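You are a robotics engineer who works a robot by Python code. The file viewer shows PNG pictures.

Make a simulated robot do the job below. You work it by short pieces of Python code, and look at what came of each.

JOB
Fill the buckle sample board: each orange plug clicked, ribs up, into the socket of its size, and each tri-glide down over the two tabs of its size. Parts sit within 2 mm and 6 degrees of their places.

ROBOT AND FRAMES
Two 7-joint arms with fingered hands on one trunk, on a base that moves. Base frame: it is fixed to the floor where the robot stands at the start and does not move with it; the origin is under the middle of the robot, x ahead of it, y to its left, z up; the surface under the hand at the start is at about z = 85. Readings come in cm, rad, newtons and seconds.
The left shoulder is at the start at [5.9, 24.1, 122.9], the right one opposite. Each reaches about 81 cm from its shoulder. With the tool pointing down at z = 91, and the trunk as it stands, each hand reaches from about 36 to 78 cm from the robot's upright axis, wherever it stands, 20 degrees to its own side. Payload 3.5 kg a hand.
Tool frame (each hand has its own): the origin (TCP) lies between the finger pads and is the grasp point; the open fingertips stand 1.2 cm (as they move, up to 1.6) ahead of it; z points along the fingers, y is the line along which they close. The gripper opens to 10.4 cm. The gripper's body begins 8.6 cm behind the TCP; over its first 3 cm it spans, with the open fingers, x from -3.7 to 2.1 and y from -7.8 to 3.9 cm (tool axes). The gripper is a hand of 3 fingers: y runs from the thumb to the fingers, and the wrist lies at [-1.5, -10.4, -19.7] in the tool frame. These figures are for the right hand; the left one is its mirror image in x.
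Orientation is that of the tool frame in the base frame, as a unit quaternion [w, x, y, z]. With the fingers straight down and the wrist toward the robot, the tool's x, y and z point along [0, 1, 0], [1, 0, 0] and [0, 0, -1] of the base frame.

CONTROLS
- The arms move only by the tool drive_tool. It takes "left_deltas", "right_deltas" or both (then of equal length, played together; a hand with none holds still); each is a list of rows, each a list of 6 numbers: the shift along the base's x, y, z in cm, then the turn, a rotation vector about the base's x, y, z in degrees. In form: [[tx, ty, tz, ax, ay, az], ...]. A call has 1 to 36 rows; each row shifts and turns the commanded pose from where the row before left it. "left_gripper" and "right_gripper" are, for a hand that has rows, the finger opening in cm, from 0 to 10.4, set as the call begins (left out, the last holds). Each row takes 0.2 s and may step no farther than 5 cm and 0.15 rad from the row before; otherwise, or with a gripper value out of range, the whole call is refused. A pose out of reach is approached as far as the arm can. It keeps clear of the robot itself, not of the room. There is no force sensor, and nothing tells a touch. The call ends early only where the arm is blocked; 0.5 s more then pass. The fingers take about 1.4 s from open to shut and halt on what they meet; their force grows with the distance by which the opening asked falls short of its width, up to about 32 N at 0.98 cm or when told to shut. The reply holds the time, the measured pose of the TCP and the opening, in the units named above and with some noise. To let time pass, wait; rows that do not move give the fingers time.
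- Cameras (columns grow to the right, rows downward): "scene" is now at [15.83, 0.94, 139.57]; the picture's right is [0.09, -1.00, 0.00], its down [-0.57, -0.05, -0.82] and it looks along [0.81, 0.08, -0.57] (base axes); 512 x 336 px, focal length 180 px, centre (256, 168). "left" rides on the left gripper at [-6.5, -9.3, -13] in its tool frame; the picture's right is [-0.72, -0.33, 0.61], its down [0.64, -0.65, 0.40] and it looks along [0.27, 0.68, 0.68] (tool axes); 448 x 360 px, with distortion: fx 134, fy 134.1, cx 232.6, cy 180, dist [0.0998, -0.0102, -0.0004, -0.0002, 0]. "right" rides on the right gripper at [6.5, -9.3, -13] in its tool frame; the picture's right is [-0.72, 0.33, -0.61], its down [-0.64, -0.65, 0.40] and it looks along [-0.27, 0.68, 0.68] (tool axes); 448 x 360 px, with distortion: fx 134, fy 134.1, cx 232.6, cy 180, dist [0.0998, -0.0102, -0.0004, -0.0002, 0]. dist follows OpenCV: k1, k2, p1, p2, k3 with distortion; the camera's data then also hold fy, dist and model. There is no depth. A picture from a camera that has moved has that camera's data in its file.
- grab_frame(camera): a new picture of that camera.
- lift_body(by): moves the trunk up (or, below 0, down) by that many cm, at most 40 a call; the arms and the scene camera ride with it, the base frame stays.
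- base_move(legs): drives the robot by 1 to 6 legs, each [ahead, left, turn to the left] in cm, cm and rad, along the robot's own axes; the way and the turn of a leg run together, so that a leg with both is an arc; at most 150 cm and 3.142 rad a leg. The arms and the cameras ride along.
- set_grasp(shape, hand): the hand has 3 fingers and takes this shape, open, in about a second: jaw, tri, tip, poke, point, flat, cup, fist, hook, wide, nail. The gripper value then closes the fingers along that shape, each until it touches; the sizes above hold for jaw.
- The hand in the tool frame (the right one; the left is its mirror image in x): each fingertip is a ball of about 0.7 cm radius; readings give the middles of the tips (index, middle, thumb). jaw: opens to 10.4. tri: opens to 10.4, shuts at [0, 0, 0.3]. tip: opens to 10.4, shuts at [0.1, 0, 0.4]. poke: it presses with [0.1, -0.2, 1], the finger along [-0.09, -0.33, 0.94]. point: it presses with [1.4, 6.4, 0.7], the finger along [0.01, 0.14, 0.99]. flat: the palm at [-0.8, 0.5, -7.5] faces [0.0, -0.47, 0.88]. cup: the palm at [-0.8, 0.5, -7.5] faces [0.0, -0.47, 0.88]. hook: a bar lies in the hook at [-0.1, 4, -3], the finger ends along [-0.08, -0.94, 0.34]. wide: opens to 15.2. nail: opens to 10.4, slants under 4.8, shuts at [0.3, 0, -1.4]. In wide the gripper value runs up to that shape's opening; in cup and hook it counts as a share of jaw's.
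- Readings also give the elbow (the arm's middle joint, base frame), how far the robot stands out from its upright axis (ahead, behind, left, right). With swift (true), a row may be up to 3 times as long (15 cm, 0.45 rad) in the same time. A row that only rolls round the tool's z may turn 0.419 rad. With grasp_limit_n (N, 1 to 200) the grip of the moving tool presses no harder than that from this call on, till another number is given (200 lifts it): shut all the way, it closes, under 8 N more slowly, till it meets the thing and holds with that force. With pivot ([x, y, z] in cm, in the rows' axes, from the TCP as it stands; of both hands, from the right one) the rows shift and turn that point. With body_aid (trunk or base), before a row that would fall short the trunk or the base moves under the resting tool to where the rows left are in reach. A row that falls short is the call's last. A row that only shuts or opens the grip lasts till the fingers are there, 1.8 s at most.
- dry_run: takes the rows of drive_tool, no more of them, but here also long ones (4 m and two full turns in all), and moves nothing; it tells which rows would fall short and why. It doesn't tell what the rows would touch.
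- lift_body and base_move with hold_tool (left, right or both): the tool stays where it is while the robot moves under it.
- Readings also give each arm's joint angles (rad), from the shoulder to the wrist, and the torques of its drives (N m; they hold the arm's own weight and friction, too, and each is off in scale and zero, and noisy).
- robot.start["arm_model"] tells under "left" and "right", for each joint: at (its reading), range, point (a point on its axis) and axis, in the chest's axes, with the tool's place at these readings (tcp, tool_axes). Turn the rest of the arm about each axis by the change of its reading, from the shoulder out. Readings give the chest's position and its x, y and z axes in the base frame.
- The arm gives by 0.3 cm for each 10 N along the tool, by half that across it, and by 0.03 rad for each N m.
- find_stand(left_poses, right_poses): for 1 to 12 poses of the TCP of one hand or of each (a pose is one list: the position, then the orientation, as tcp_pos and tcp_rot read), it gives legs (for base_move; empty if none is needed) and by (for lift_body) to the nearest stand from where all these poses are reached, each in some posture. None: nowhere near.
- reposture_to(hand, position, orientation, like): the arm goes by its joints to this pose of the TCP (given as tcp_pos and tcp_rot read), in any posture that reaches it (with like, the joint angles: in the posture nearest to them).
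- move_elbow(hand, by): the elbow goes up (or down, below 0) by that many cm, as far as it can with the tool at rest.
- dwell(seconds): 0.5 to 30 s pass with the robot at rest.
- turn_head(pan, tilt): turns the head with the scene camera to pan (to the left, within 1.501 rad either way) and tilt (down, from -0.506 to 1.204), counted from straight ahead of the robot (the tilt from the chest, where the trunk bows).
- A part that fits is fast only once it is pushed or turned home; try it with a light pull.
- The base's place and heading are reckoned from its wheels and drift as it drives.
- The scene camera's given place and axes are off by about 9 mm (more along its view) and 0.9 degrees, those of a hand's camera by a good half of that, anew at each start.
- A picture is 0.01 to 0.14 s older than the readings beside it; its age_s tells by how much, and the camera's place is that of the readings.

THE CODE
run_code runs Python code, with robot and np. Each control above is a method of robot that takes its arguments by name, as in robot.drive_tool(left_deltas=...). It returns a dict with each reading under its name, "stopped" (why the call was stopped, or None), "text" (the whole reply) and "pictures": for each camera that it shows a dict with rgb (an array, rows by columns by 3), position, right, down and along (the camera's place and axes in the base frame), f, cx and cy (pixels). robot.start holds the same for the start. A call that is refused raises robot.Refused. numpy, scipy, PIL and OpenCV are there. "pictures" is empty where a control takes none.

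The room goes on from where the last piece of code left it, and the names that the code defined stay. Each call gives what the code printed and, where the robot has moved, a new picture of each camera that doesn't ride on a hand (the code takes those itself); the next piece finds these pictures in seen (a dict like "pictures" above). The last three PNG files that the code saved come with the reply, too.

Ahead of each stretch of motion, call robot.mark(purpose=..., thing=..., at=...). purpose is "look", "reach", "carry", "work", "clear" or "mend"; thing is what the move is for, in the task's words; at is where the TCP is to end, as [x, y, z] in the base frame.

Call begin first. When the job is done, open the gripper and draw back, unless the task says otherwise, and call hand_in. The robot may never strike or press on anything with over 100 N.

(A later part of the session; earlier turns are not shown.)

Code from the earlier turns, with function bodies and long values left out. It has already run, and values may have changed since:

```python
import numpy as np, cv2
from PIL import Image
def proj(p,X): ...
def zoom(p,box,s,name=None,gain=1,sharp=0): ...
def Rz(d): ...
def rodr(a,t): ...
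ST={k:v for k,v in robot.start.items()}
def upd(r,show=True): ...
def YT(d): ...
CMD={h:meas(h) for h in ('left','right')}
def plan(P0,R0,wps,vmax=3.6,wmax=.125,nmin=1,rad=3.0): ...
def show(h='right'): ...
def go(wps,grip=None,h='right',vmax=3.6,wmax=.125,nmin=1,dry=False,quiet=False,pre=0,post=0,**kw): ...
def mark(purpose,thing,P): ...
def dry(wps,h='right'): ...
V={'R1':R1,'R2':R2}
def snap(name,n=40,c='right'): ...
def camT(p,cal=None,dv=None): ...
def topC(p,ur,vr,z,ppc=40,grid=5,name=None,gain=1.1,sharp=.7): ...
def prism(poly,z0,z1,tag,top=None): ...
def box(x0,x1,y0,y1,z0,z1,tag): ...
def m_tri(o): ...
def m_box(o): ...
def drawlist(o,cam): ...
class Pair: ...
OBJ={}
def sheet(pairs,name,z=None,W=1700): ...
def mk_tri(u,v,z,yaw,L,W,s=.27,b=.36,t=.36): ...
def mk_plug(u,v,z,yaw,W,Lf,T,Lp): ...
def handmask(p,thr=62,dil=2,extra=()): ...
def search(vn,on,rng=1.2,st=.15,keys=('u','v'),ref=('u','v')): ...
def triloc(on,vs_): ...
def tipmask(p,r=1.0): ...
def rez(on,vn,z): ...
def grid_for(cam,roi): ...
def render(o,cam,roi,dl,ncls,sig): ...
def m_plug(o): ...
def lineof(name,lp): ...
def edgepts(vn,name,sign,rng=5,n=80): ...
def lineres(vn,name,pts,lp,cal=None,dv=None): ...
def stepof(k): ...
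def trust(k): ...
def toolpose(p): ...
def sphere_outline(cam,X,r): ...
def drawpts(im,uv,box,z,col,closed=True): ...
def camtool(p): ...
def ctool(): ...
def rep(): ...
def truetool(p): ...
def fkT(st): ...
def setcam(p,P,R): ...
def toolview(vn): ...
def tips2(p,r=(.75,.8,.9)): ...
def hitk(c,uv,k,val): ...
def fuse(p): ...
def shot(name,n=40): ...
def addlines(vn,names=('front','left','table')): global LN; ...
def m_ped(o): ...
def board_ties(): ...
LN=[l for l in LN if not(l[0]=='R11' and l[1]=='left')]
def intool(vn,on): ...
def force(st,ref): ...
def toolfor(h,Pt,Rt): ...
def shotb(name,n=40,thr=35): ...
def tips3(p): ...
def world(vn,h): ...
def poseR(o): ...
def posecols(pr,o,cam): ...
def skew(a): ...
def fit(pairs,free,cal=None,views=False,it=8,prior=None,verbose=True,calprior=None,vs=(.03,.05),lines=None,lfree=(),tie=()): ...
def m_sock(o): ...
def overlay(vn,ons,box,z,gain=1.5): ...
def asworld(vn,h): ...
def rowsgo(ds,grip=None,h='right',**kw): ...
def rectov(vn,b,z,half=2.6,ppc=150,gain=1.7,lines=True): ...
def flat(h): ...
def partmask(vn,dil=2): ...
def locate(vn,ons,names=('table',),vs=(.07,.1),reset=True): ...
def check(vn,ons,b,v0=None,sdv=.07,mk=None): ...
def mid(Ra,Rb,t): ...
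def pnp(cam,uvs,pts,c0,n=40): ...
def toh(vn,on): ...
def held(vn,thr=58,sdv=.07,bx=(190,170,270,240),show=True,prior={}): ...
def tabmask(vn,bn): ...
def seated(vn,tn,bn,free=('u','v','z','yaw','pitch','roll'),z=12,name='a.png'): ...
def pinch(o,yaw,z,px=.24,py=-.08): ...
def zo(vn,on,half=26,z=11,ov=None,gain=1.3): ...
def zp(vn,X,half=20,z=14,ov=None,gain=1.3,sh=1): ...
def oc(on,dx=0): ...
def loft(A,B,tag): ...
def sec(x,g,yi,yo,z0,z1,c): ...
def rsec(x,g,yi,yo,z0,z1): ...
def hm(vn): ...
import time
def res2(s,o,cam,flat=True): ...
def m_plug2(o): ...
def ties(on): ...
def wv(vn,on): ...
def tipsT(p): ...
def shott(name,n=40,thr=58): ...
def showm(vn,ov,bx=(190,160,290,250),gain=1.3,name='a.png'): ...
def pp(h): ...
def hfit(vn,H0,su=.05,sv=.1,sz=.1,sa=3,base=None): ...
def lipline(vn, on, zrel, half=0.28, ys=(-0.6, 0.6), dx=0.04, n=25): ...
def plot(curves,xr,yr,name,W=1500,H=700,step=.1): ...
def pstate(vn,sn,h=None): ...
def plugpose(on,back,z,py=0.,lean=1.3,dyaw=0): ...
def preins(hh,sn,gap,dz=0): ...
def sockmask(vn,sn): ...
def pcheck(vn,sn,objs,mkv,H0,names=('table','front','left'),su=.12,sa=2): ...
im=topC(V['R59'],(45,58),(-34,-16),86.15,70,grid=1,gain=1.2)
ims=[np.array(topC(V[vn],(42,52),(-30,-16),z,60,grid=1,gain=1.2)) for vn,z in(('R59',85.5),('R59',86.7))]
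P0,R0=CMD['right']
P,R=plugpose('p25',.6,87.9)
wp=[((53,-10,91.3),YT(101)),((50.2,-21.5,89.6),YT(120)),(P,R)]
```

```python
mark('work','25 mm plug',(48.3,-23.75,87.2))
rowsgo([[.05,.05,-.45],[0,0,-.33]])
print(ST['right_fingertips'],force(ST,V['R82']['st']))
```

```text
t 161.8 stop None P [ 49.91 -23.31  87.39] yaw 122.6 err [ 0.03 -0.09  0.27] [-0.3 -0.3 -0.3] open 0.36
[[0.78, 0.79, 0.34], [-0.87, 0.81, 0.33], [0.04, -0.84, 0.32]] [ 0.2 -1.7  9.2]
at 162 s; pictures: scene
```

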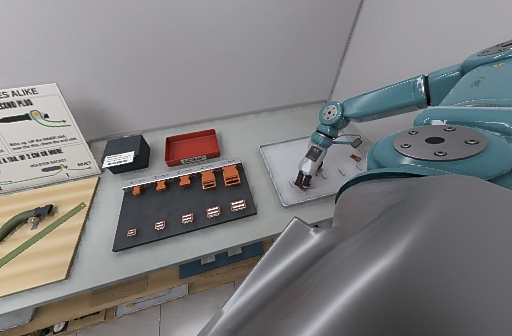

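```python
rowsgo([[-.3,-.1,.1],[-.55,-.17,.02],[-.55,-.17,0],[-.3,-.08,0]])
print(ST['right_fingertips'],force(ST,V['R82']['st']))
p=shott('R83');locate('R83',['p20','r15','r20'])
OBJ['p25a']=dict(OBJ['p25']);OBJ['p25'].update(u=OBJ['p25']['u']-1.4,v=OBJ['p25']['v']-.45)
fit([Pair('R83','p25')],{'p25':['u','v','yaw']},it=10)
showm('R83',[('p25',(0,255,0))])
```

```text
t 162.9 stop None P [ 48.24 -23.75  87.39] yaw 122.6 err [ 0.05 -0.01  0.15] [-0.2 -0.4 -0.3] open 0.33
[[0.78, 0.79, 0.34], [-0.87, 0.92, 0.4], [0.02, -0.98, 0.3]] [ 1.  -0.5  6.2]
lines [0.14]
R83 [-0.   -0.03  0.12  0.03  0.06  0.07]; cost 273.6 rms [('R83', 'p20', 4.7), ('R83', 'r15', 6.3), ('R83', 'r20', 4.8)]
tool [ 48.14 -23.65  87.31] minus cmd [-0.05  0.09  0.07]
p25 u=49.24(0.03) v=-23.02(0.04) yaw=37.86(0.93)
cost 22.3 rms [('R83', 'p25', 3.7)]
at 163 s; pictures: scene, a.png
```

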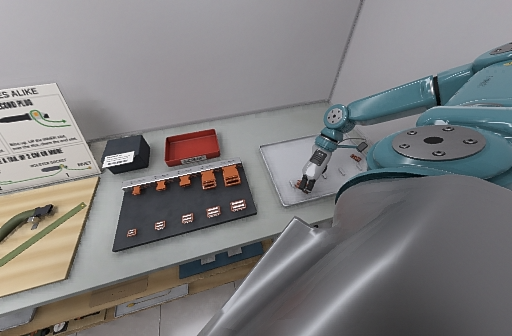

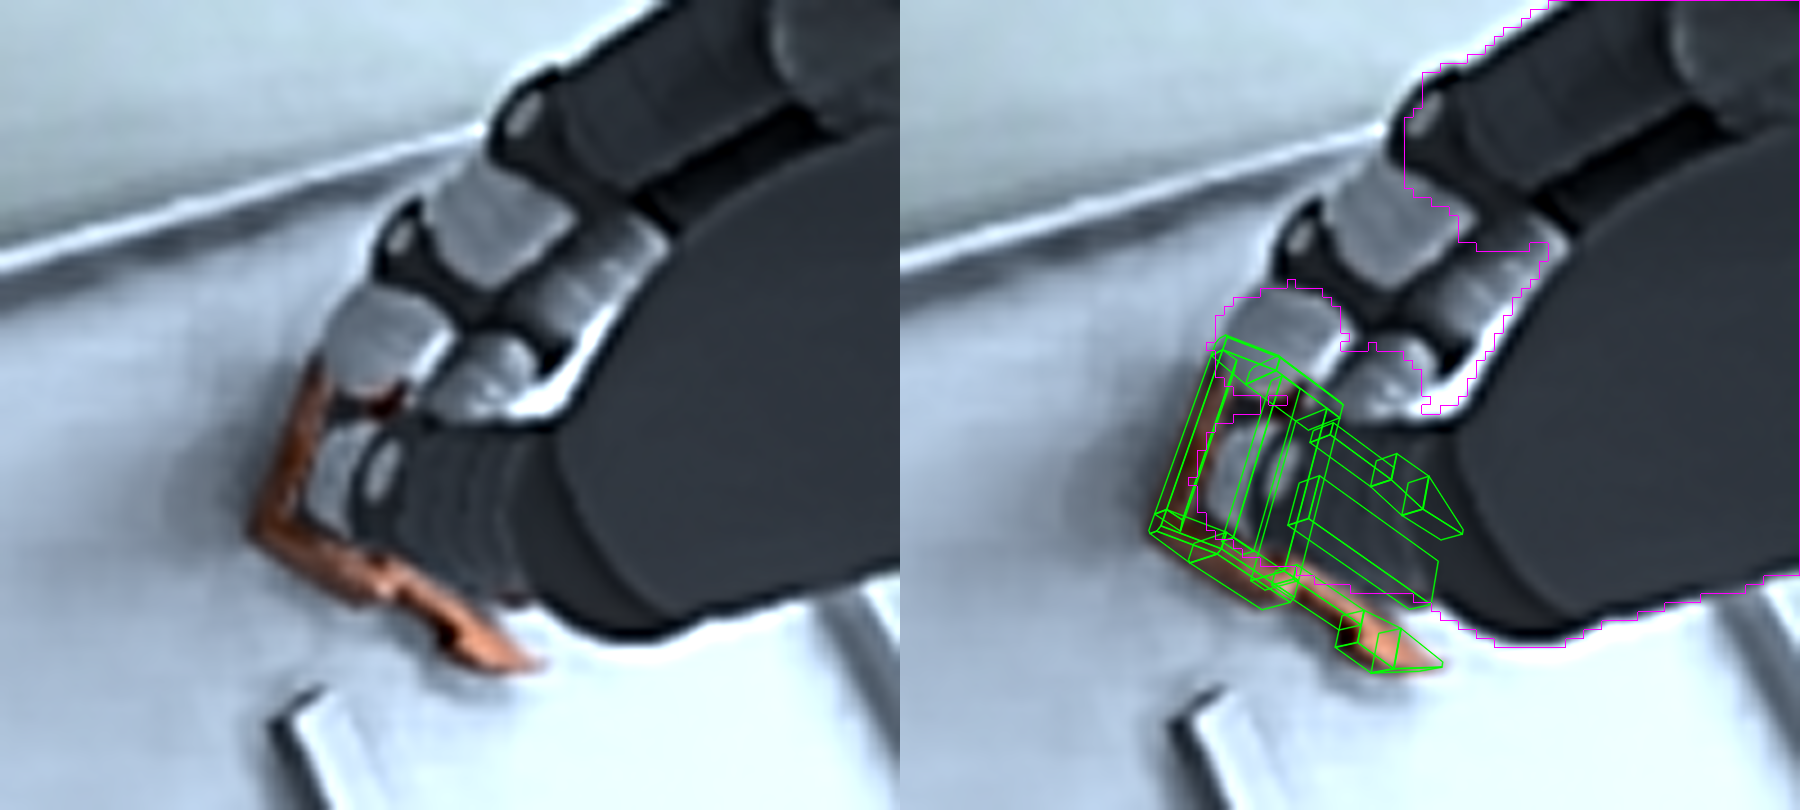

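```python
rowsgo([[-.4,-.08,-.03],[-.45,-.08,0],[-.25,-.04,0]])
p=shott('R84');locate('R84',['p20','r15','r20'])
OBJ['p25'].update(u=OBJ['p25']['u']-.7,v=OBJ['p25']['v']-.1)
fit([Pair('R84','p25')],{'p25':['u','v','yaw']},it=10)
showm('R84',[('p25',(0,255,0))])
o=OBJ['p25']
for y in(-2.85,-2.35,2.85): print(np.round(oc('p25')+Rz(o['yaw'])@[-.95,y,0],2))
```

```text
t 164.1 stop None P [ 47.04 -24.    87.28] yaw 122.6 err [-0.05 -0.05  0.07] [ 0.  -0.2 -0.3] open 0.26
lines [0.13]
R84 [-0.   -0.04  0.1  -0.03  0.06  0.08]; cost 242.0 rms [('R84', 'p20', 4.6), ('R84', 'r15', 6.8), ('R84', 'r20', 4.7)]
tool [ 46.98 -23.86  87.32] minus cmd [-0.11  0.09  0.11]
p25 u=48.13(0.03) v=-23.27(0.04) yaw=41.35(0.88)
cost 24.5 rms [('R84', 'p25', 3.9)]
[ 49.3  -26.04  85.86]
[ 48.97 -25.66  85.86]
[ 45.53 -21.76  85.86]
at 164 s; pictures: scene, a.png
```

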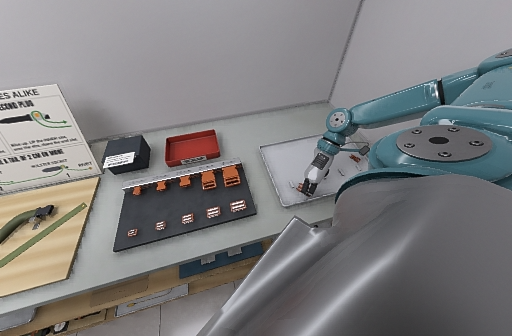

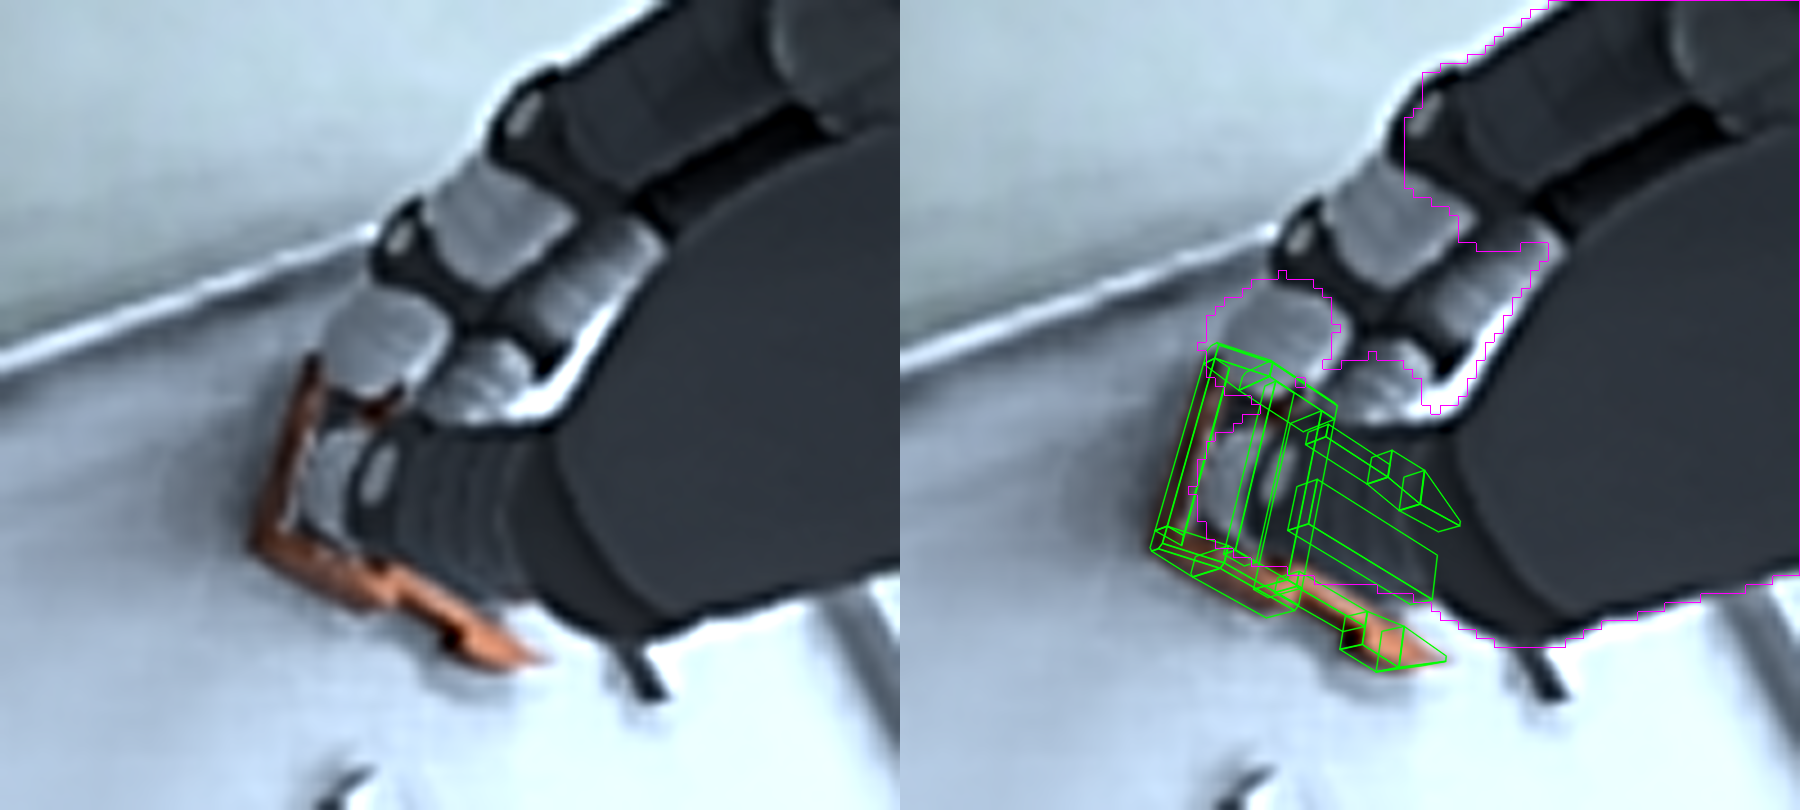

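```python
def nailpose(on,back,z,px=.27,py=-.12,lean=0):
    o=OBJ[on];ax=Rz(o['yaw'])[:,0];R=rodr(ax,np.radians(lean))@YT(o['yaw']+90);P=np.array([o['u'],o['v'],0])-back*ax-R@[px,py,0];P[2]=z;return P,R
P,R=nailpose('p25',.85,86.2,py=-.02)
mark('reach','25 mm plug',(P[0],P[1],84.7))
P0,R0=CMD['right']
go([(P0+[0,0,.7],R0),(np.r_[P[:2],88.4],R)],vmax=1.2,wmax=.08)
r=robot.set_grasp(shape='nail',hand='right');upd(r,False);print(ST['right_fingertips'])
go([(np.r_[P[:2],87.9],R),(P,R)],grip=4.0,vmax=.5)
print(ST['right_fingertips'])
p=shotb('R85',thr=58);locate('R85',['p20','r15','r20'])
fit([Pair('R85','p25')],{'p25':['u','v','yaw']},it=8)
print(pp(toh('R85','p25')))
showm('R85',[('p25',(0,255,0))])
```

```text
t 165.3 stop None P [ 47.68 -23.76  88.38] yaw 131.5 err [-0.01 -0.12 -0.02] [0.1 0.  0.2] open 0.22
[[0.13, 5.77, 0.22], [-0.84, -0.54, -4.41], [0.03, -5.76, 0.11]]
t 168.0 stop None P [ 47.78 -23.67  86.12] yaw 131.3 err [ 0.1  -0.04 -0.08] [ 0.1  0.  -0. ] open 4.53
[[0.16, 2.64, -1.42], [-0.98, -0.37, -4.83], [0.14, -3.07, -1.2]]
lines [0.15]
R85 [-0.01 -0.07  0.12  0.11  0.02  0.02]; cost 326.0 rms [('R85', 'p20', 5.2), ('R85', 'r15', 6.8), ('R85', 'r20', 3.7)]
tool [ 47.62 -23.63  86.09] minus cmd [-0.06  0.01 -0.11]
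p25 u=48.06(0.02) v=-23.20(0.02) yaw=39.17(0.67)
cost 49.5 rms [('R85', 'p25', 3.8)]
{'u': 0.61, 'v': 0.03, 'z': -0.23, 'yaw': -2.31, 'pitch': 2.53, 'roll': -0.19}
at 168 s; pictures: scene, a.png
```

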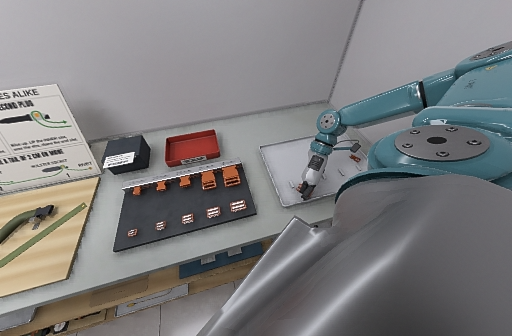

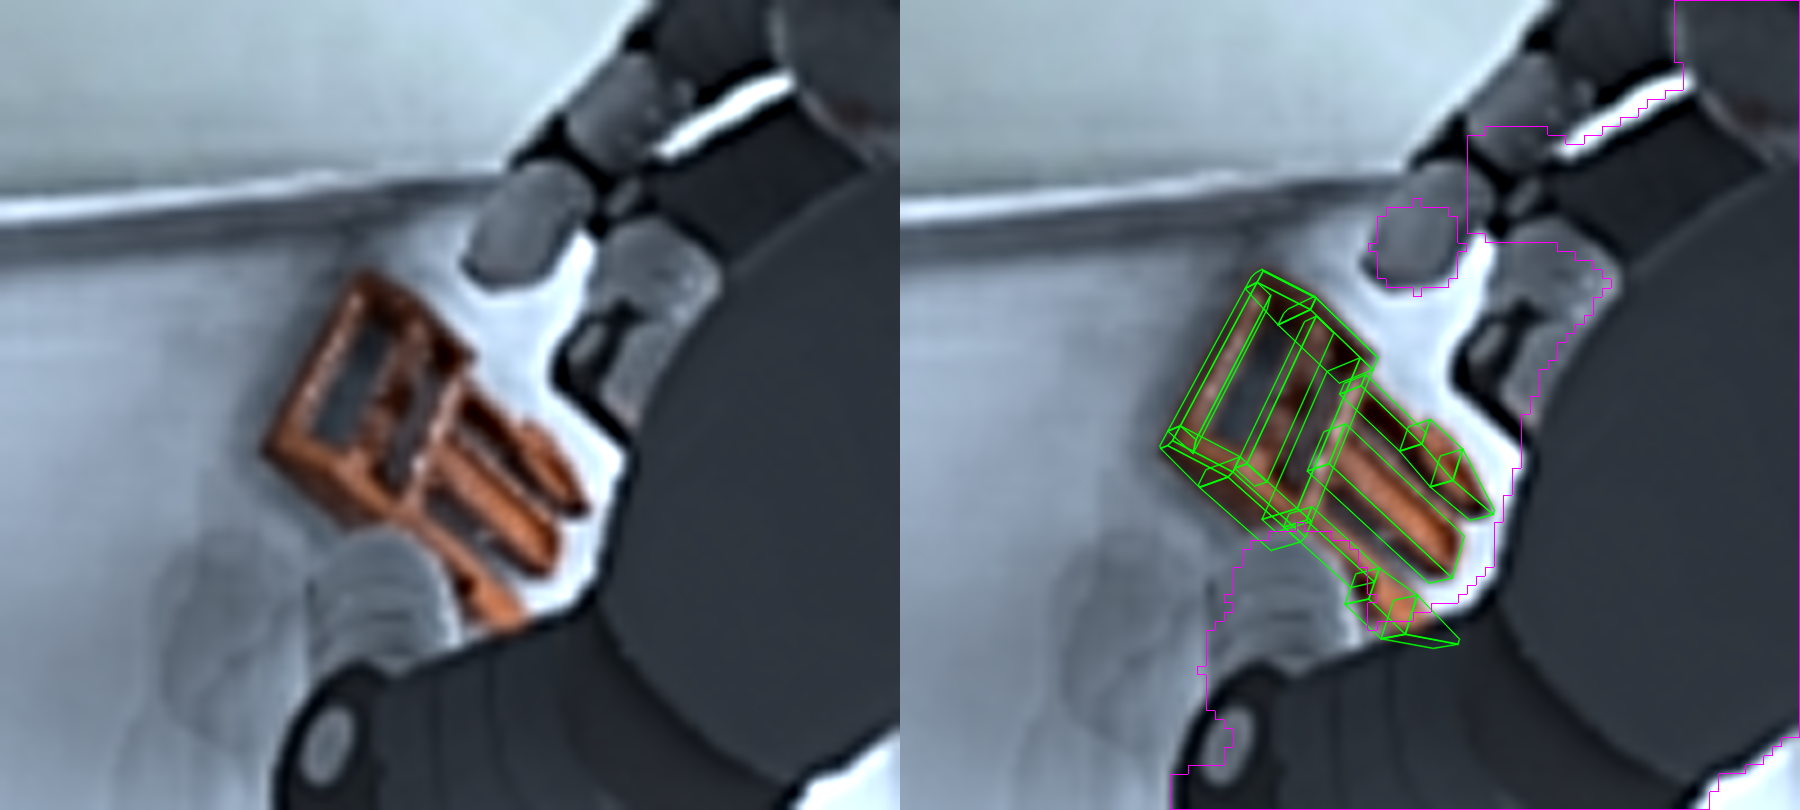

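```python
print(V['R85']['st']['right_fingertips'],V['R85']['st']['right_opening'])
P,R=nailpose('p25',.85,84.65,py=-.03)
d=truetool(V['R85'])[0]-CMD['right'][0];P[:2]-=.5*d[:2]
go([(P,R)],vmax=.6,post=1)
print(ST['right_fingertips'],force(ST,V['R85']['st']))
p=shotb('R86',thr=58);locate('R86',['p25','p20','r15','r20'])
H0=toh('R86','p25');print(pp(H0))
showm('R86',[('p25',(0,255,0))])
```

```text
[[0.16, 2.64, -1.42], [-0.98, -0.37, -4.83], [0.14, -3.07, -1.2]] 4.53
t 169.7 stop None P [ 47.67 -23.63  84.76] yaw 128.7 err [ 0.04 -0.08  0.11] [ 0.5  0.1 -0.4] open 3.98
[[0.16, 2.64, -1.42], [-0.8, -0.39, -4.69], [0.25, -2.78, -1.49]] [ 2.2 -1.8  8.6]
lines [0.17]
R86 [0.08 0.06 0.1  0.14 0.   0.09]; cost 331.3 rms [('R86', 'p25', 4.3), ('R86', 'p20', 4.7), ('R86', 'r15', 5.7), ('R86', 'r20', 4.0)]
tool [ 47.66 -23.54  84.79] minus cmd [0.04 0.   0.14]
{'u': 0.53, 'v': 0.03, 'z': 1.07, 'yaw': 0.36, 'pitch': 2.46, 'roll': -0.53}
at 170 s; pictures: scene, a.png
```

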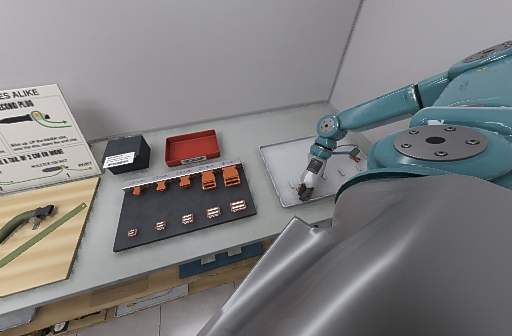

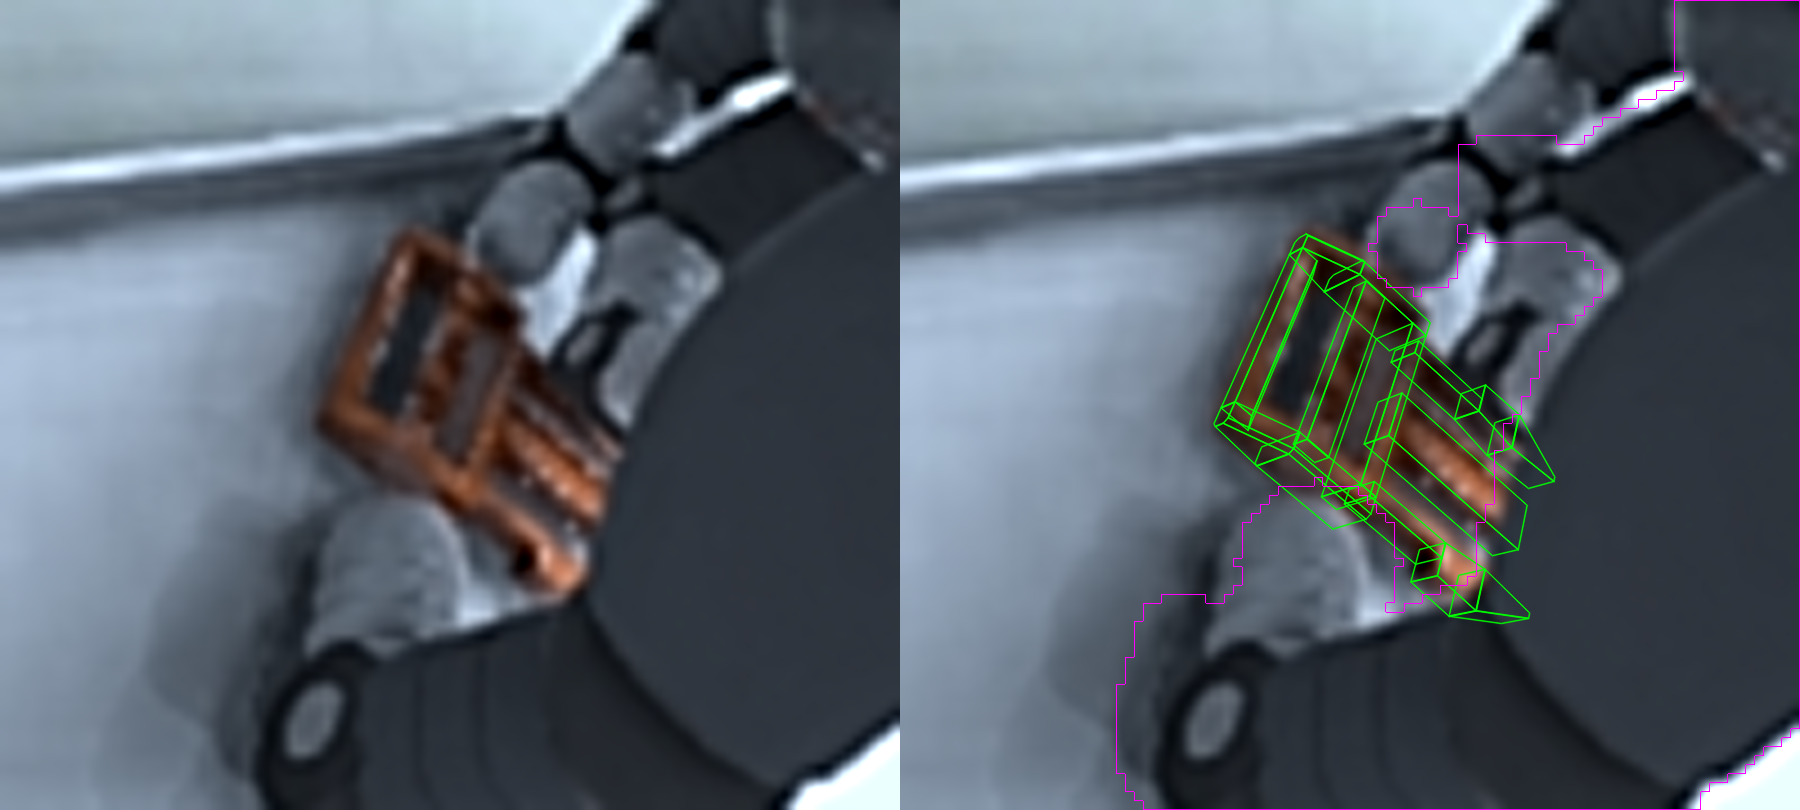

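```python
def shotn(name,n=40,thr=58,mkv=None):
    p=shot(name,n);ex=tips3(p)+[(257.5,201.5,7.5),(260,207,5)]
    p['mask']=handmask(p,thr=thr,extra=ex)
    if mkv: p['mask']|=V[mkv]['mask']
    toolview(name);return p
rowsgo([[0,0,0]],grip=0,grasp_limit_n=6)
print(ST['right_fingertips'],force(ST,V['R85']['st']))
p=shotn('R87');mk=p['mask']
a=hfit('R86',H0,base=mk);b_=hfit('R87',H0,base=mk)
showm('R87h',[('h',(0,255,0))])
```

```text
t 170.4 stop None P [ 47.49 -23.65  84.72] yaw 129.0 err [-0.13 -0.11  0.07] [ 0.3  0.2 -0.2] open 3.18
[[0.23, 2.02, -1.46], [-0.8, -0.39, -4.69], [0.23, -2.38, -1.55]] [-0.5 -0.1  5.4]
h u=0.50(0.03) v=0.12(0.05) z=1.05(0.05) yaw=0.32(0.58) pitch=2.77(0.82) roll=-1.90(0.67)
cost 208.9 rms [('R86h', 'h', 3.6)]
tip in hand [3.53 0.14 0.9 ]
h u=0.57(0.03) v=-0.00(0.05) z=1.12(0.05) yaw=2.50(0.59) pitch=3.23(0.84) roll=-1.52(0.74)
cost 192.3 rms [('R87h', 'h', 3.5)]
tip in hand [3.59 0.13 0.95]
at 170 s; pictures: scene, a.png
```

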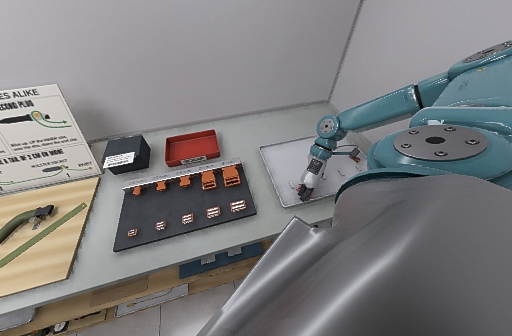

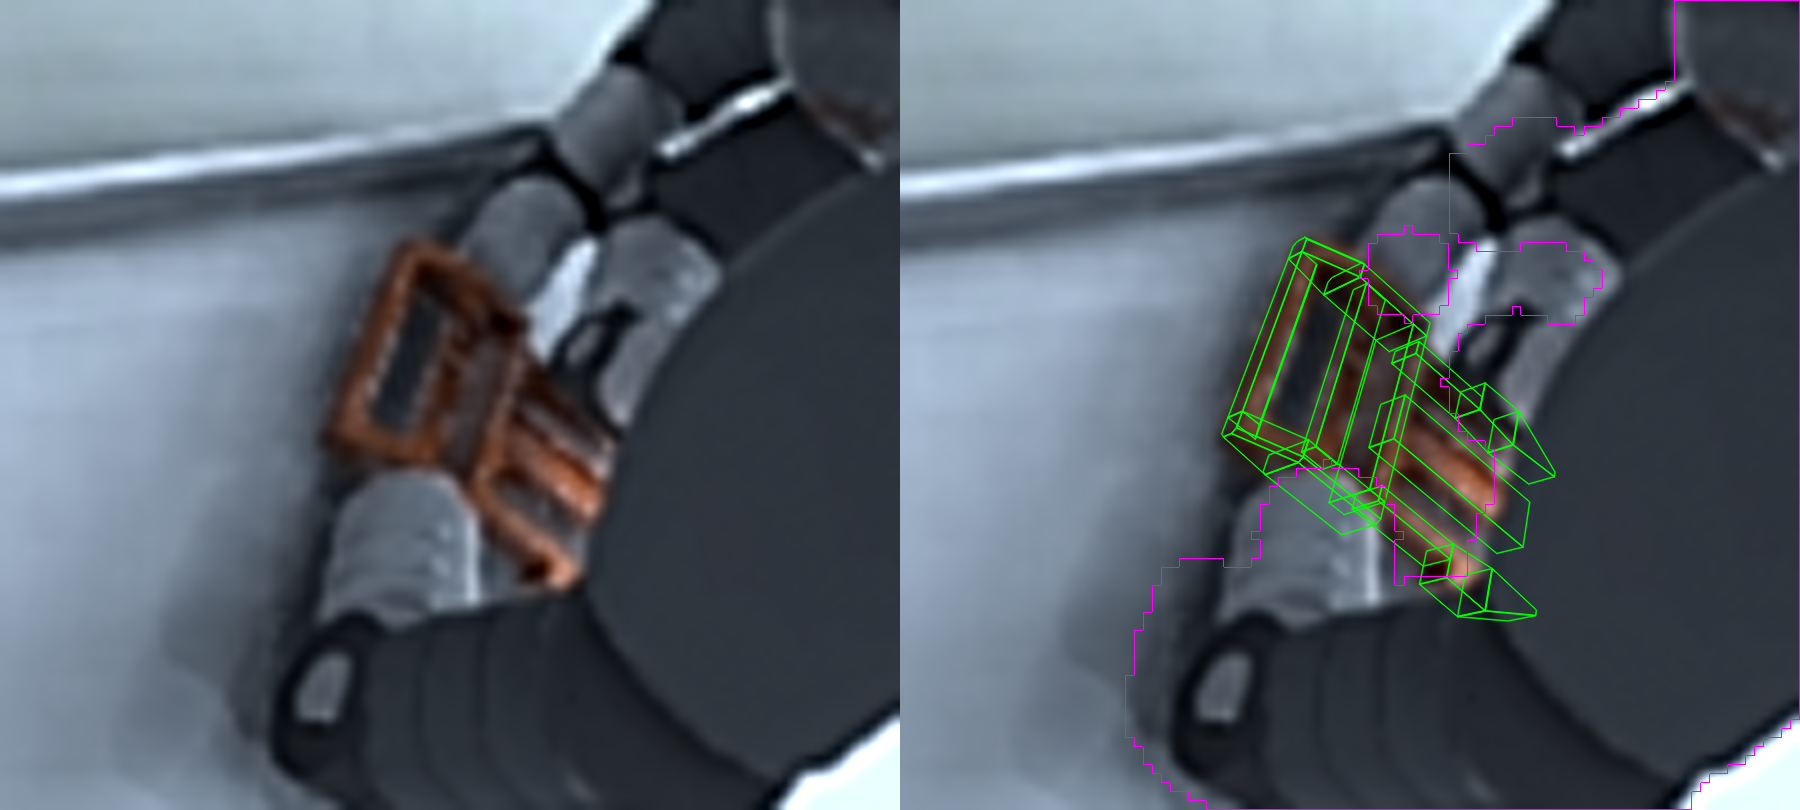

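```python
s=OBJ['s25'];mark('carry','25 mm plug',(s['u']-.55,s['v'],87.25))
rowsgo([[0,0,.5],[0,0,.8],[.2,.2,.8]])
print(ST['right_fingertips'])
H0=dict(b_)
p=shotn('R88');c_=hfit('R88',H0,base=mk,sa=6)
showm('R88h',[('h',(0,255,0))])
```

```text
t 171.5 stop None P [ 47.8  -23.32  86.68] yaw 129.2 err [-0.02  0.02 -0.07] [ 0.2 -0.1  0.1] open 2.83
[[0.23, 2.02, -1.46], [-0.92, -0.45, -5.41], [0.16, -2.33, -1.5]]
h u=0.54(0.03) v=-0.02(0.04) z=1.12(0.05) yaw=2.23(0.41) pitch=2.97(0.49) roll=-1.04(0.49)
cost 222.2 rms [('R88h', 'h', 3.8)]
tip in hand [3.57 0.1  0.96]
at 171 s; pictures: scene, a.png
```

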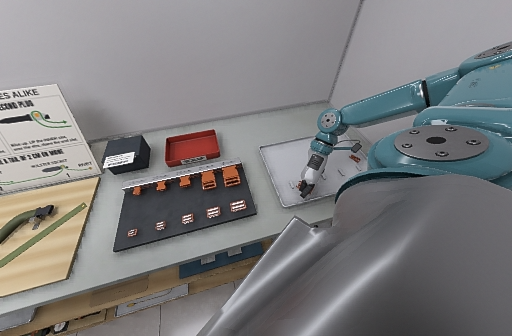

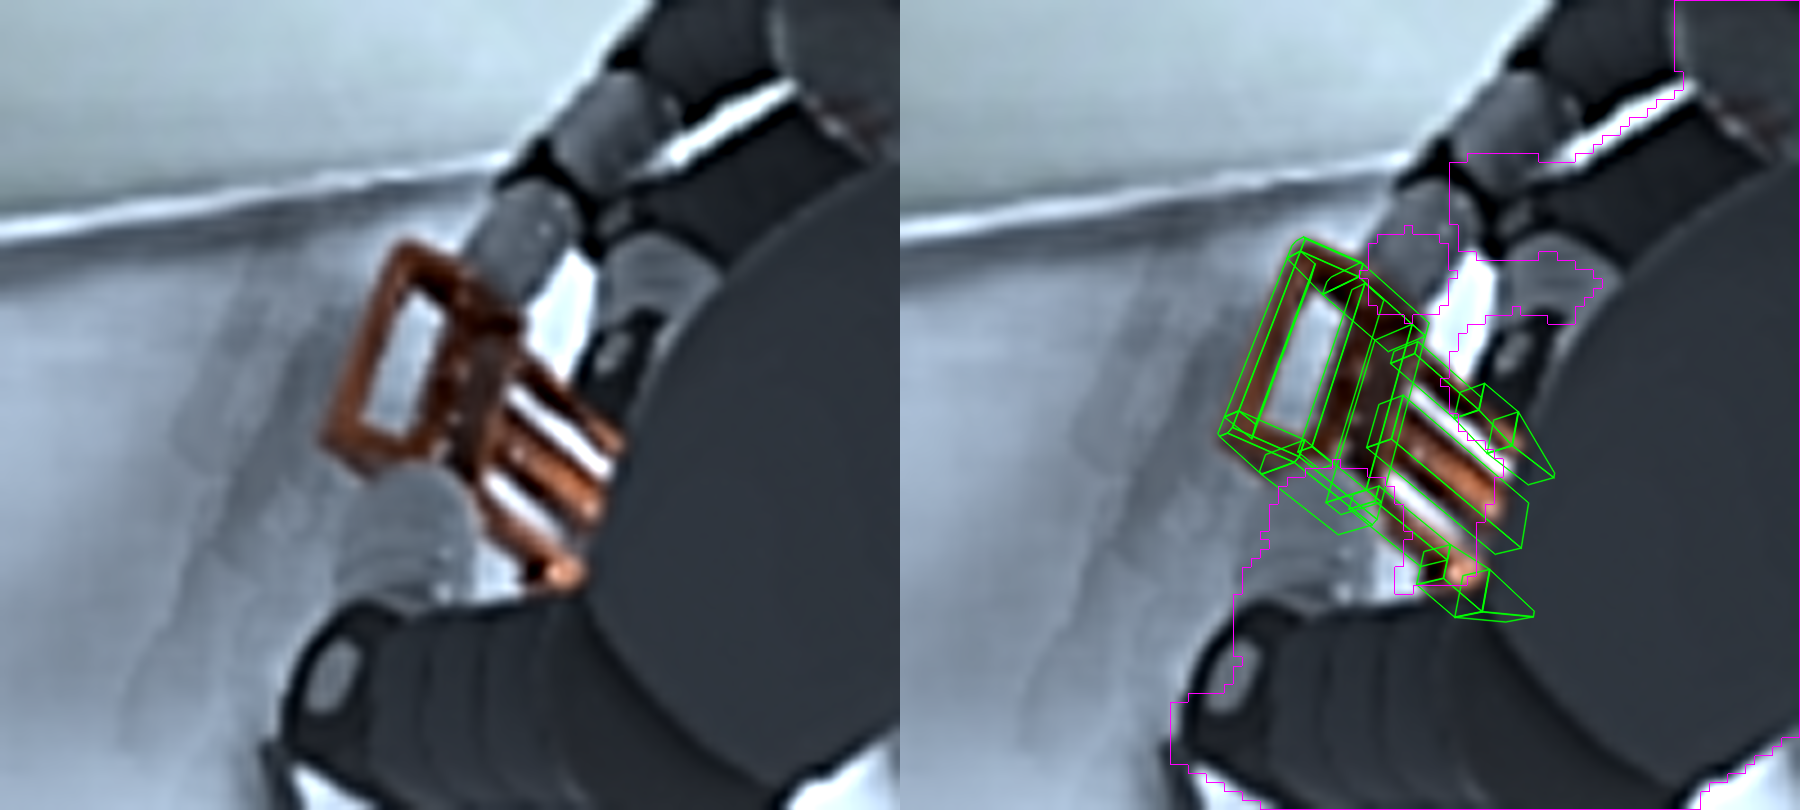

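```python
hh=dict(c_,pitch=2.6,roll=-.6,v=-.08)
Pt,Rt=preins(hh,'s25',.9)
R0=CMD['right'][1]
wp=[((48.8,-19,88.7),mid(R0,Rt,.15)),((52,-4,89.2),mid(R0,Rt,.75)),((53.8,11.5,88.9),Rt),((54.6,14.5,87.8),Rt),(Pt,Rt)]
go(wp,vmax=3.8,post=1)
print(ST['right_fingertips'])
H0=dict(c_)
def ncheck(vn,sn,objs,mkv,H0,names=('table','front','left'),su=.08,sa=4):
    p=shotn(vn,thr=35,mkv=mkv)
    locate(vn,objs,names=names,vs=(.1,.1))
    hfit(vn,H0,su=su,sa=sa,base=sockmask(vn,sn));r=pstate(vn,sn)
    showm(vn,[(asworld(vn,OBJ['h']),(0,255,0)),(sn,(0,255,255))],gain=1.7,bx=(210,175,290,255));return r
ncheck('R89','s25',['b32','b25','b20'],'R88',H0);
Image.fromarray(np.clip(V['R89']['rgb']*1.3,0,255).astype(np.uint8)).resize((1344,1080),Image.BICUBIC).save('b.png')
```

```text
[54.95 14.8  87.18] [-2.5 -2.6  0.7]
t 174.6 stop None P [54.91 14.71 87.13] yaw 87.7 err [-0.04 -0.1  -0.05] [0.2 0.  0.2] open 2.88
[[0.23, 2.02, -1.46], [-0.88, -0.36, -5.58], [0.16, -2.33, -1.5]]
lines [0.07, 0.04, 0.07]
R89 [ 0.01 -0.01 -0.16 -0.17 -0.06  0.03]; cost 41.8 rms [('R89', 'b32', 4.3), ('R89', 'b25', 6.3), ('R89', 'b20', 3.2)]
tool [54.86 14.49 87.25] minus cmd [-0.09 -0.32  0.08]
h u=0.49(0.03) v=-0.04(0.05) z=1.18(0.05) yaw=1.71(0.41) pitch=4.02(0.57) roll=-0.70(0.54)
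cost 277.2 rms [('R89h', 'h', 4.2)]
tip in hand [3.51 0.05 0.97]
shoulder [-4.08 -0.28  0.14] tip [-1.04 -0.3   0.06] ypr [-0.4  1.5  0. ]
at 175 s; pictures: scene, a.png, b.png
```

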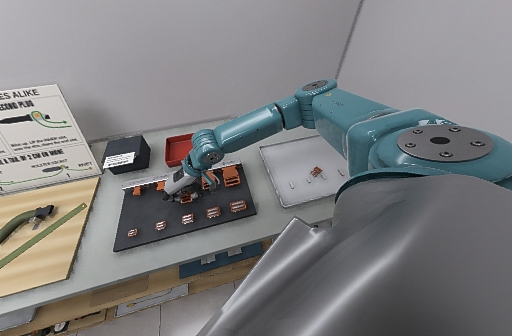

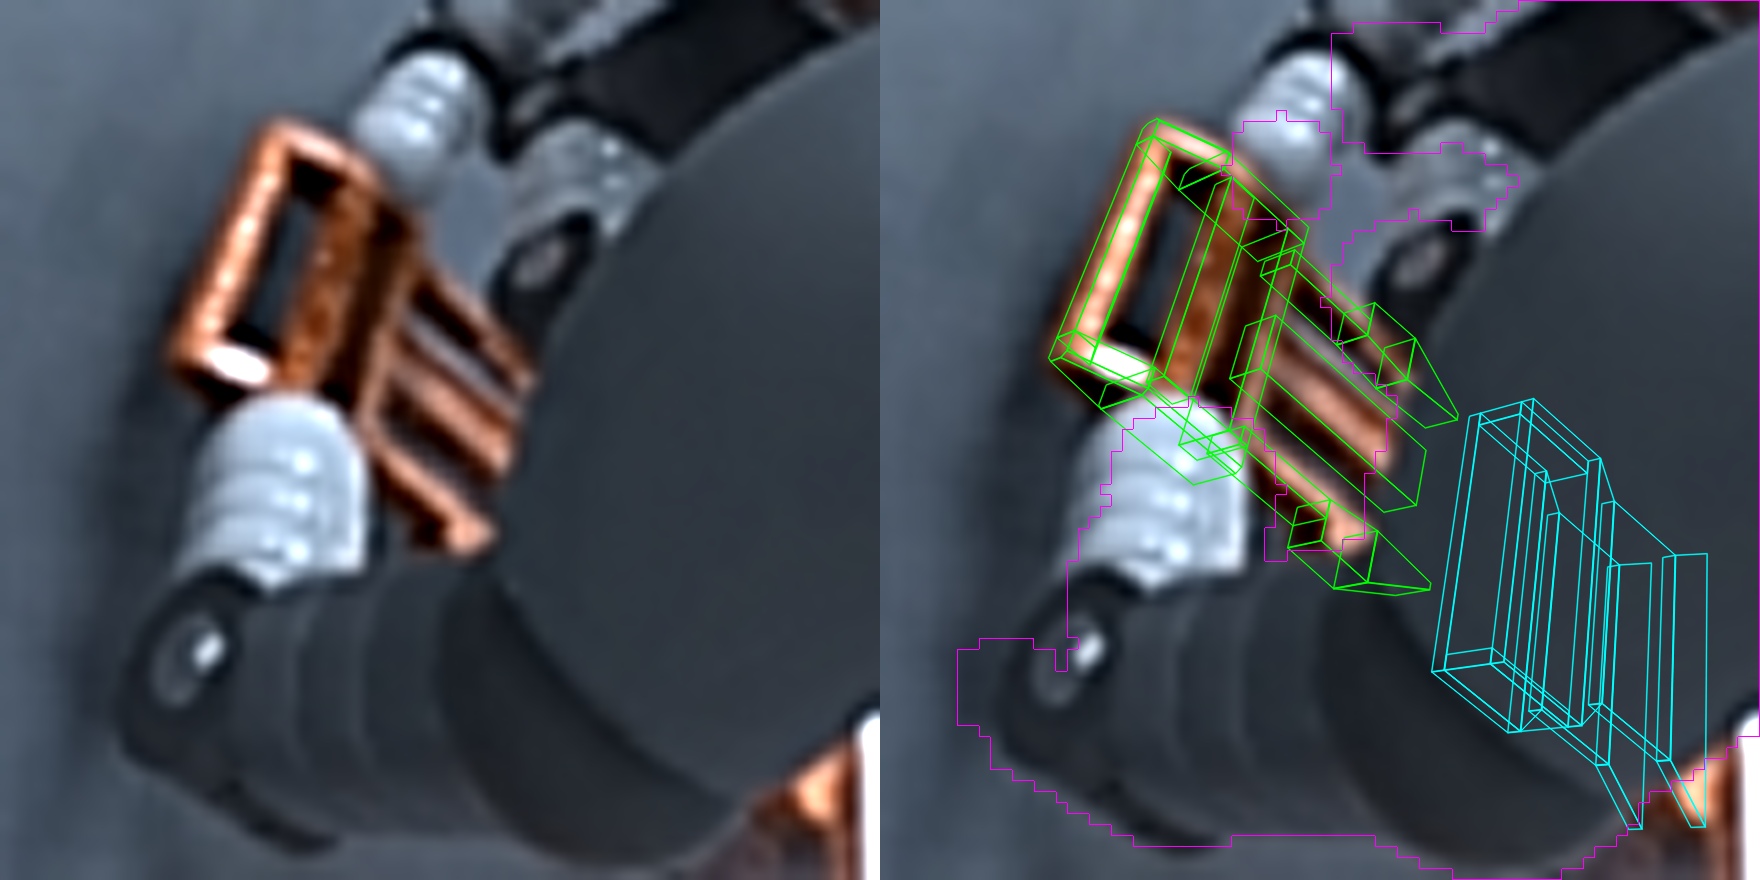

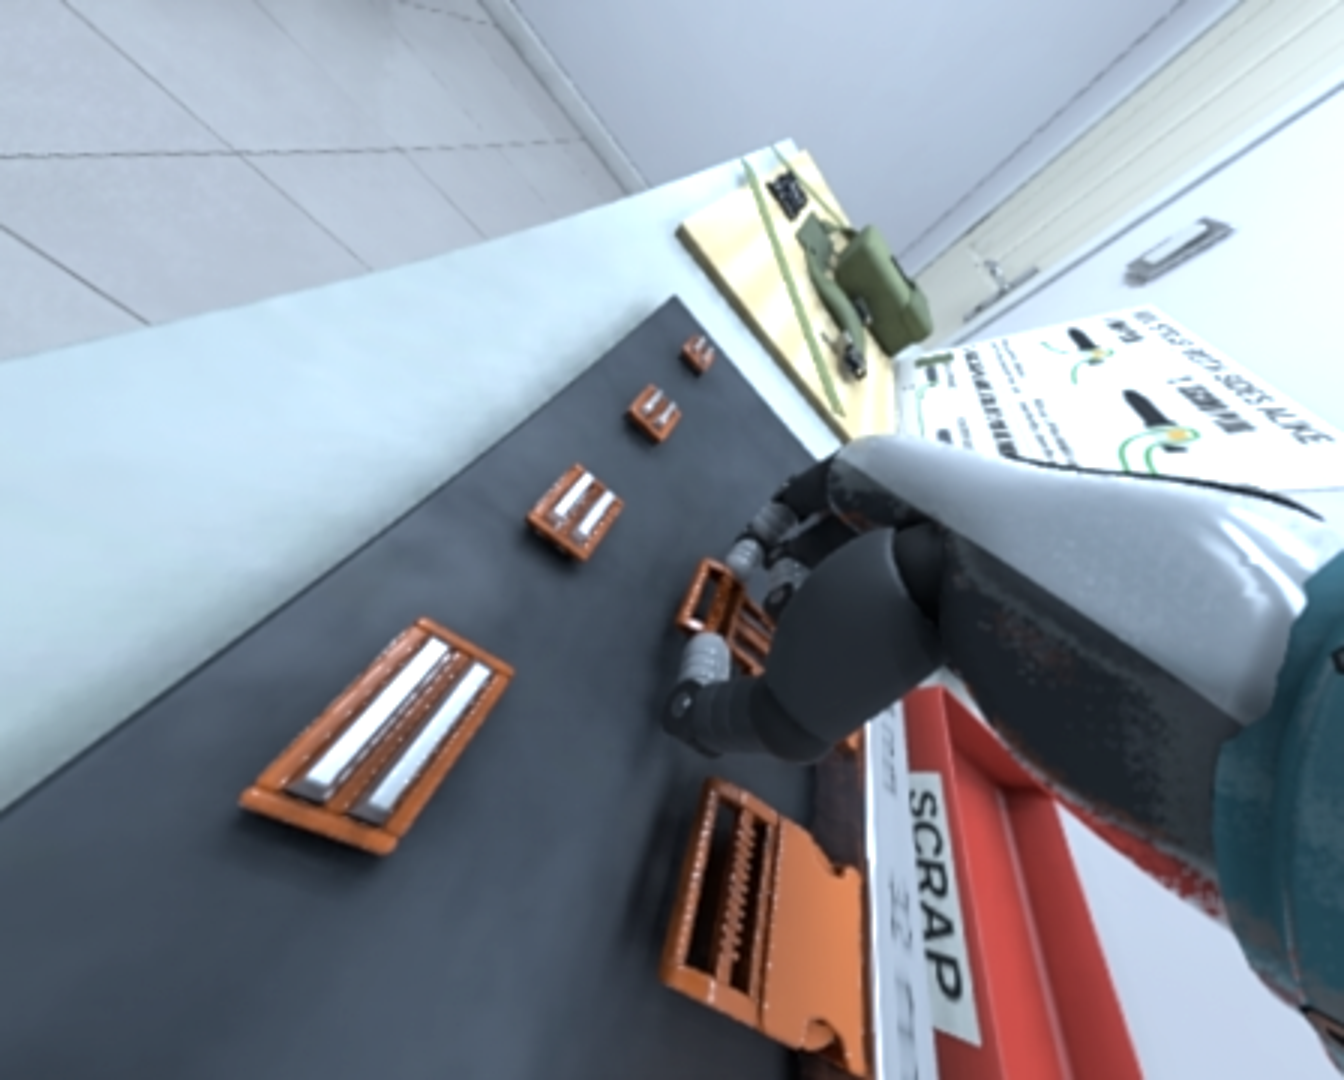

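```python
for n,src in(('38','t38'),('32','t32')):
    b=OBJ['b'+n];OBJ['t%ss'%n]=dict(OBJ[src],u=b['u'],v=b['v'],z=87.36,yaw=-.3,pitch=0,roll=0)
for n in('25','20','15'): OBJ['t%ss'%n].update(pitch=0,roll=0)
print({n:{k:round(OBJ['t%ss'%n][k],2) for k in('L','W','t','tb','b','c','s')} for n in('38','32','25','20','15')})
def tabmask(vn,bn,z0=.3,sh=.04):
    o=OBJ[bn];cam=camT(V[vn]);m=np.zeros((360*4,448*4),np.uint8)
    for s in(-1,1):
        c=np.array([[s*o['sp']/2+a*(o['tw']/2-sh*(z>.5)),bb*(o['tl']/2-2*sh*(z>.5)),z] for a in(-1,1) for bb in(-1,1) for z in(z0,o['th'])])@poseR(o).T+[o['u'],o['v'],o['z']]
        cv2.fillConvexPoly(m,cv2.convexHull(np.round((proj(cam,c)+.5)*4-.5).astype(np.int32)),255)
    return cv2.resize(m,(448,360),interpolation=cv2.INTER_AREA)>40
TV={'38':['R65','R68','R77','R79','R46'],'32':['R65','R68','R77','R79','R89'],'25':['R65','R68','R89','R48','R57'],'20':['R89','R46','R41','R68']}
for n in TV: OBJ['t%ss'%n].update(lam=4,lw=.05)
prs=[Pair(vn,'t%ss'%n,mask=tabmask(vn,'b'+n),w=.8) for n in TV for vn in TV[n]]
prs+=[Pair('R89','p32s',mask=sockmask('R89','s32'),w=.6),Pair('R71','p32s',mask=sockmask('R71','s32'))]
pm=np.zeros((360,448),bool)
prs+=[Pair(vn,'s38',pad=4,w=.7) for vn in('R65','R68','R71')]
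vws=['R65','R68','R71','R77','R79','R89']
prs+=[Pair(vn,bn,mask=partmask(vn),w=.5) for vn in vws for bn in('b38','b32','b25') if not(vn=='R89' and bn=='b38')]
t0=time.time()
fit(prs,{**{'t%ss'%n:['u','v','z','yaw'] for n in TV},'p32s':['u','v','z','pitch']},views=vws,vs=(.1,.1),it=6,lines=[l for l in LN if l[0] in vws],prior={('p32s','v'):(7.16,.04),('p32s','z'):(88.31,.05),('p32s','u'):(58.83,.04)})
print(time.time()-t0)
for n in TV: print(n,np.round(oc('t%ss'%n)-oc('b'+n),2))
print(truetool(V['R89'])[0]);pstate('R89','s25');
sheet([p for p in prs if p.vn=='R89' or (p.vn=='R68' and p.on[0]=='t')],'a.png')
```

```text
{'38': {'L': 4.34, 'W': 2.83, 't': 0.24, 'tb': 0.36, 'b': 0.39, 'c': 0.4, 's': 0.24}, '32': {'L': 3.9, 'W': 2.64, 't': np.float64(0.28), 'tb': np.float64(0.21), 'b': np.float64(0.39), 'c': np.float64(0.39), 's': np.float64(0.23)}, '25': {'L': 3.08, 'W': 2.22, 't': 0.26, 'tb': 0.22, 'b': 0.31, 'c': 0.31, 's': 0.2}, '20': {'L': 2.55, 'W': 1.92, 't': 0.26, 'tb': 0.22, 'b': 0.26, 'c': 0.3, 's': 0.2}, '15': {'L': 2.04, 'W': 1.6, 't': 0.24, 'tb': 0.2, 'b': 0.21, 'c': 0.25, 's': 0.2}}
t38s u=48.06(0.01) v=-0.36(0.01) z=87.50(0.02) yaw=-0.99(0.15)
t32s u=48.14(0.01) v=7.21(0.01) z=87.43(0.03) yaw=-0.28(0.16)
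t25s u=48.18(0.01) v=14.81(0.02) z=87.38(0.02) yaw=-0.63(0.65)
t20s u=48.18(0.02) v=22.32(0.02) z=87.48(0.04) yaw=-0.70(1.04)
p32s u=58.79(0.03) v=7.15(0.02) z=88.33(0.04) pitch=2.07(1.72)
lines [0.14, 0.11, 0.08, 0.06, 0.04, 0.08, 0.08, 0.06, 0.05, 0.16, 0.13, 0.12, 0.07, 0.05, 0.12, 0.07, 0.04, 0.08]
R65 [-0.05  0.01 -0.04 -0.09 -0.01  0.04]; R68 [-0.06  0.01 -0.08 -0.05 -0.07  0.01]; R77 [-0.    0.01  0.   -0.03 -0.06  0.06]; R79 [-0.01 -0.04 -0.   -0.06 -0.01  0.06]; R89 [ 0.04 -0.09 -0.07 -0.18 -0.11  0.  ]; R71 [ 0.   -0.01  0.01 -0.06  0.01  0.06]; cost 1060.8 rms 
9.57986068725586
38 [ 0.01 -0.09  0.36]
32 [ 0.05 -0.01  0.26]
25 [0.07 0.09 0.21]
20 [0.03 0.09 0.28]
[54.84915106 14.6034711  87.22821909]
shoulder [-4.09 -0.16  0.11] tip [-1.05 -0.18  0.03] ypr [-0.4  1.5 -0. ]
at 175 s; pictures: a.png
```

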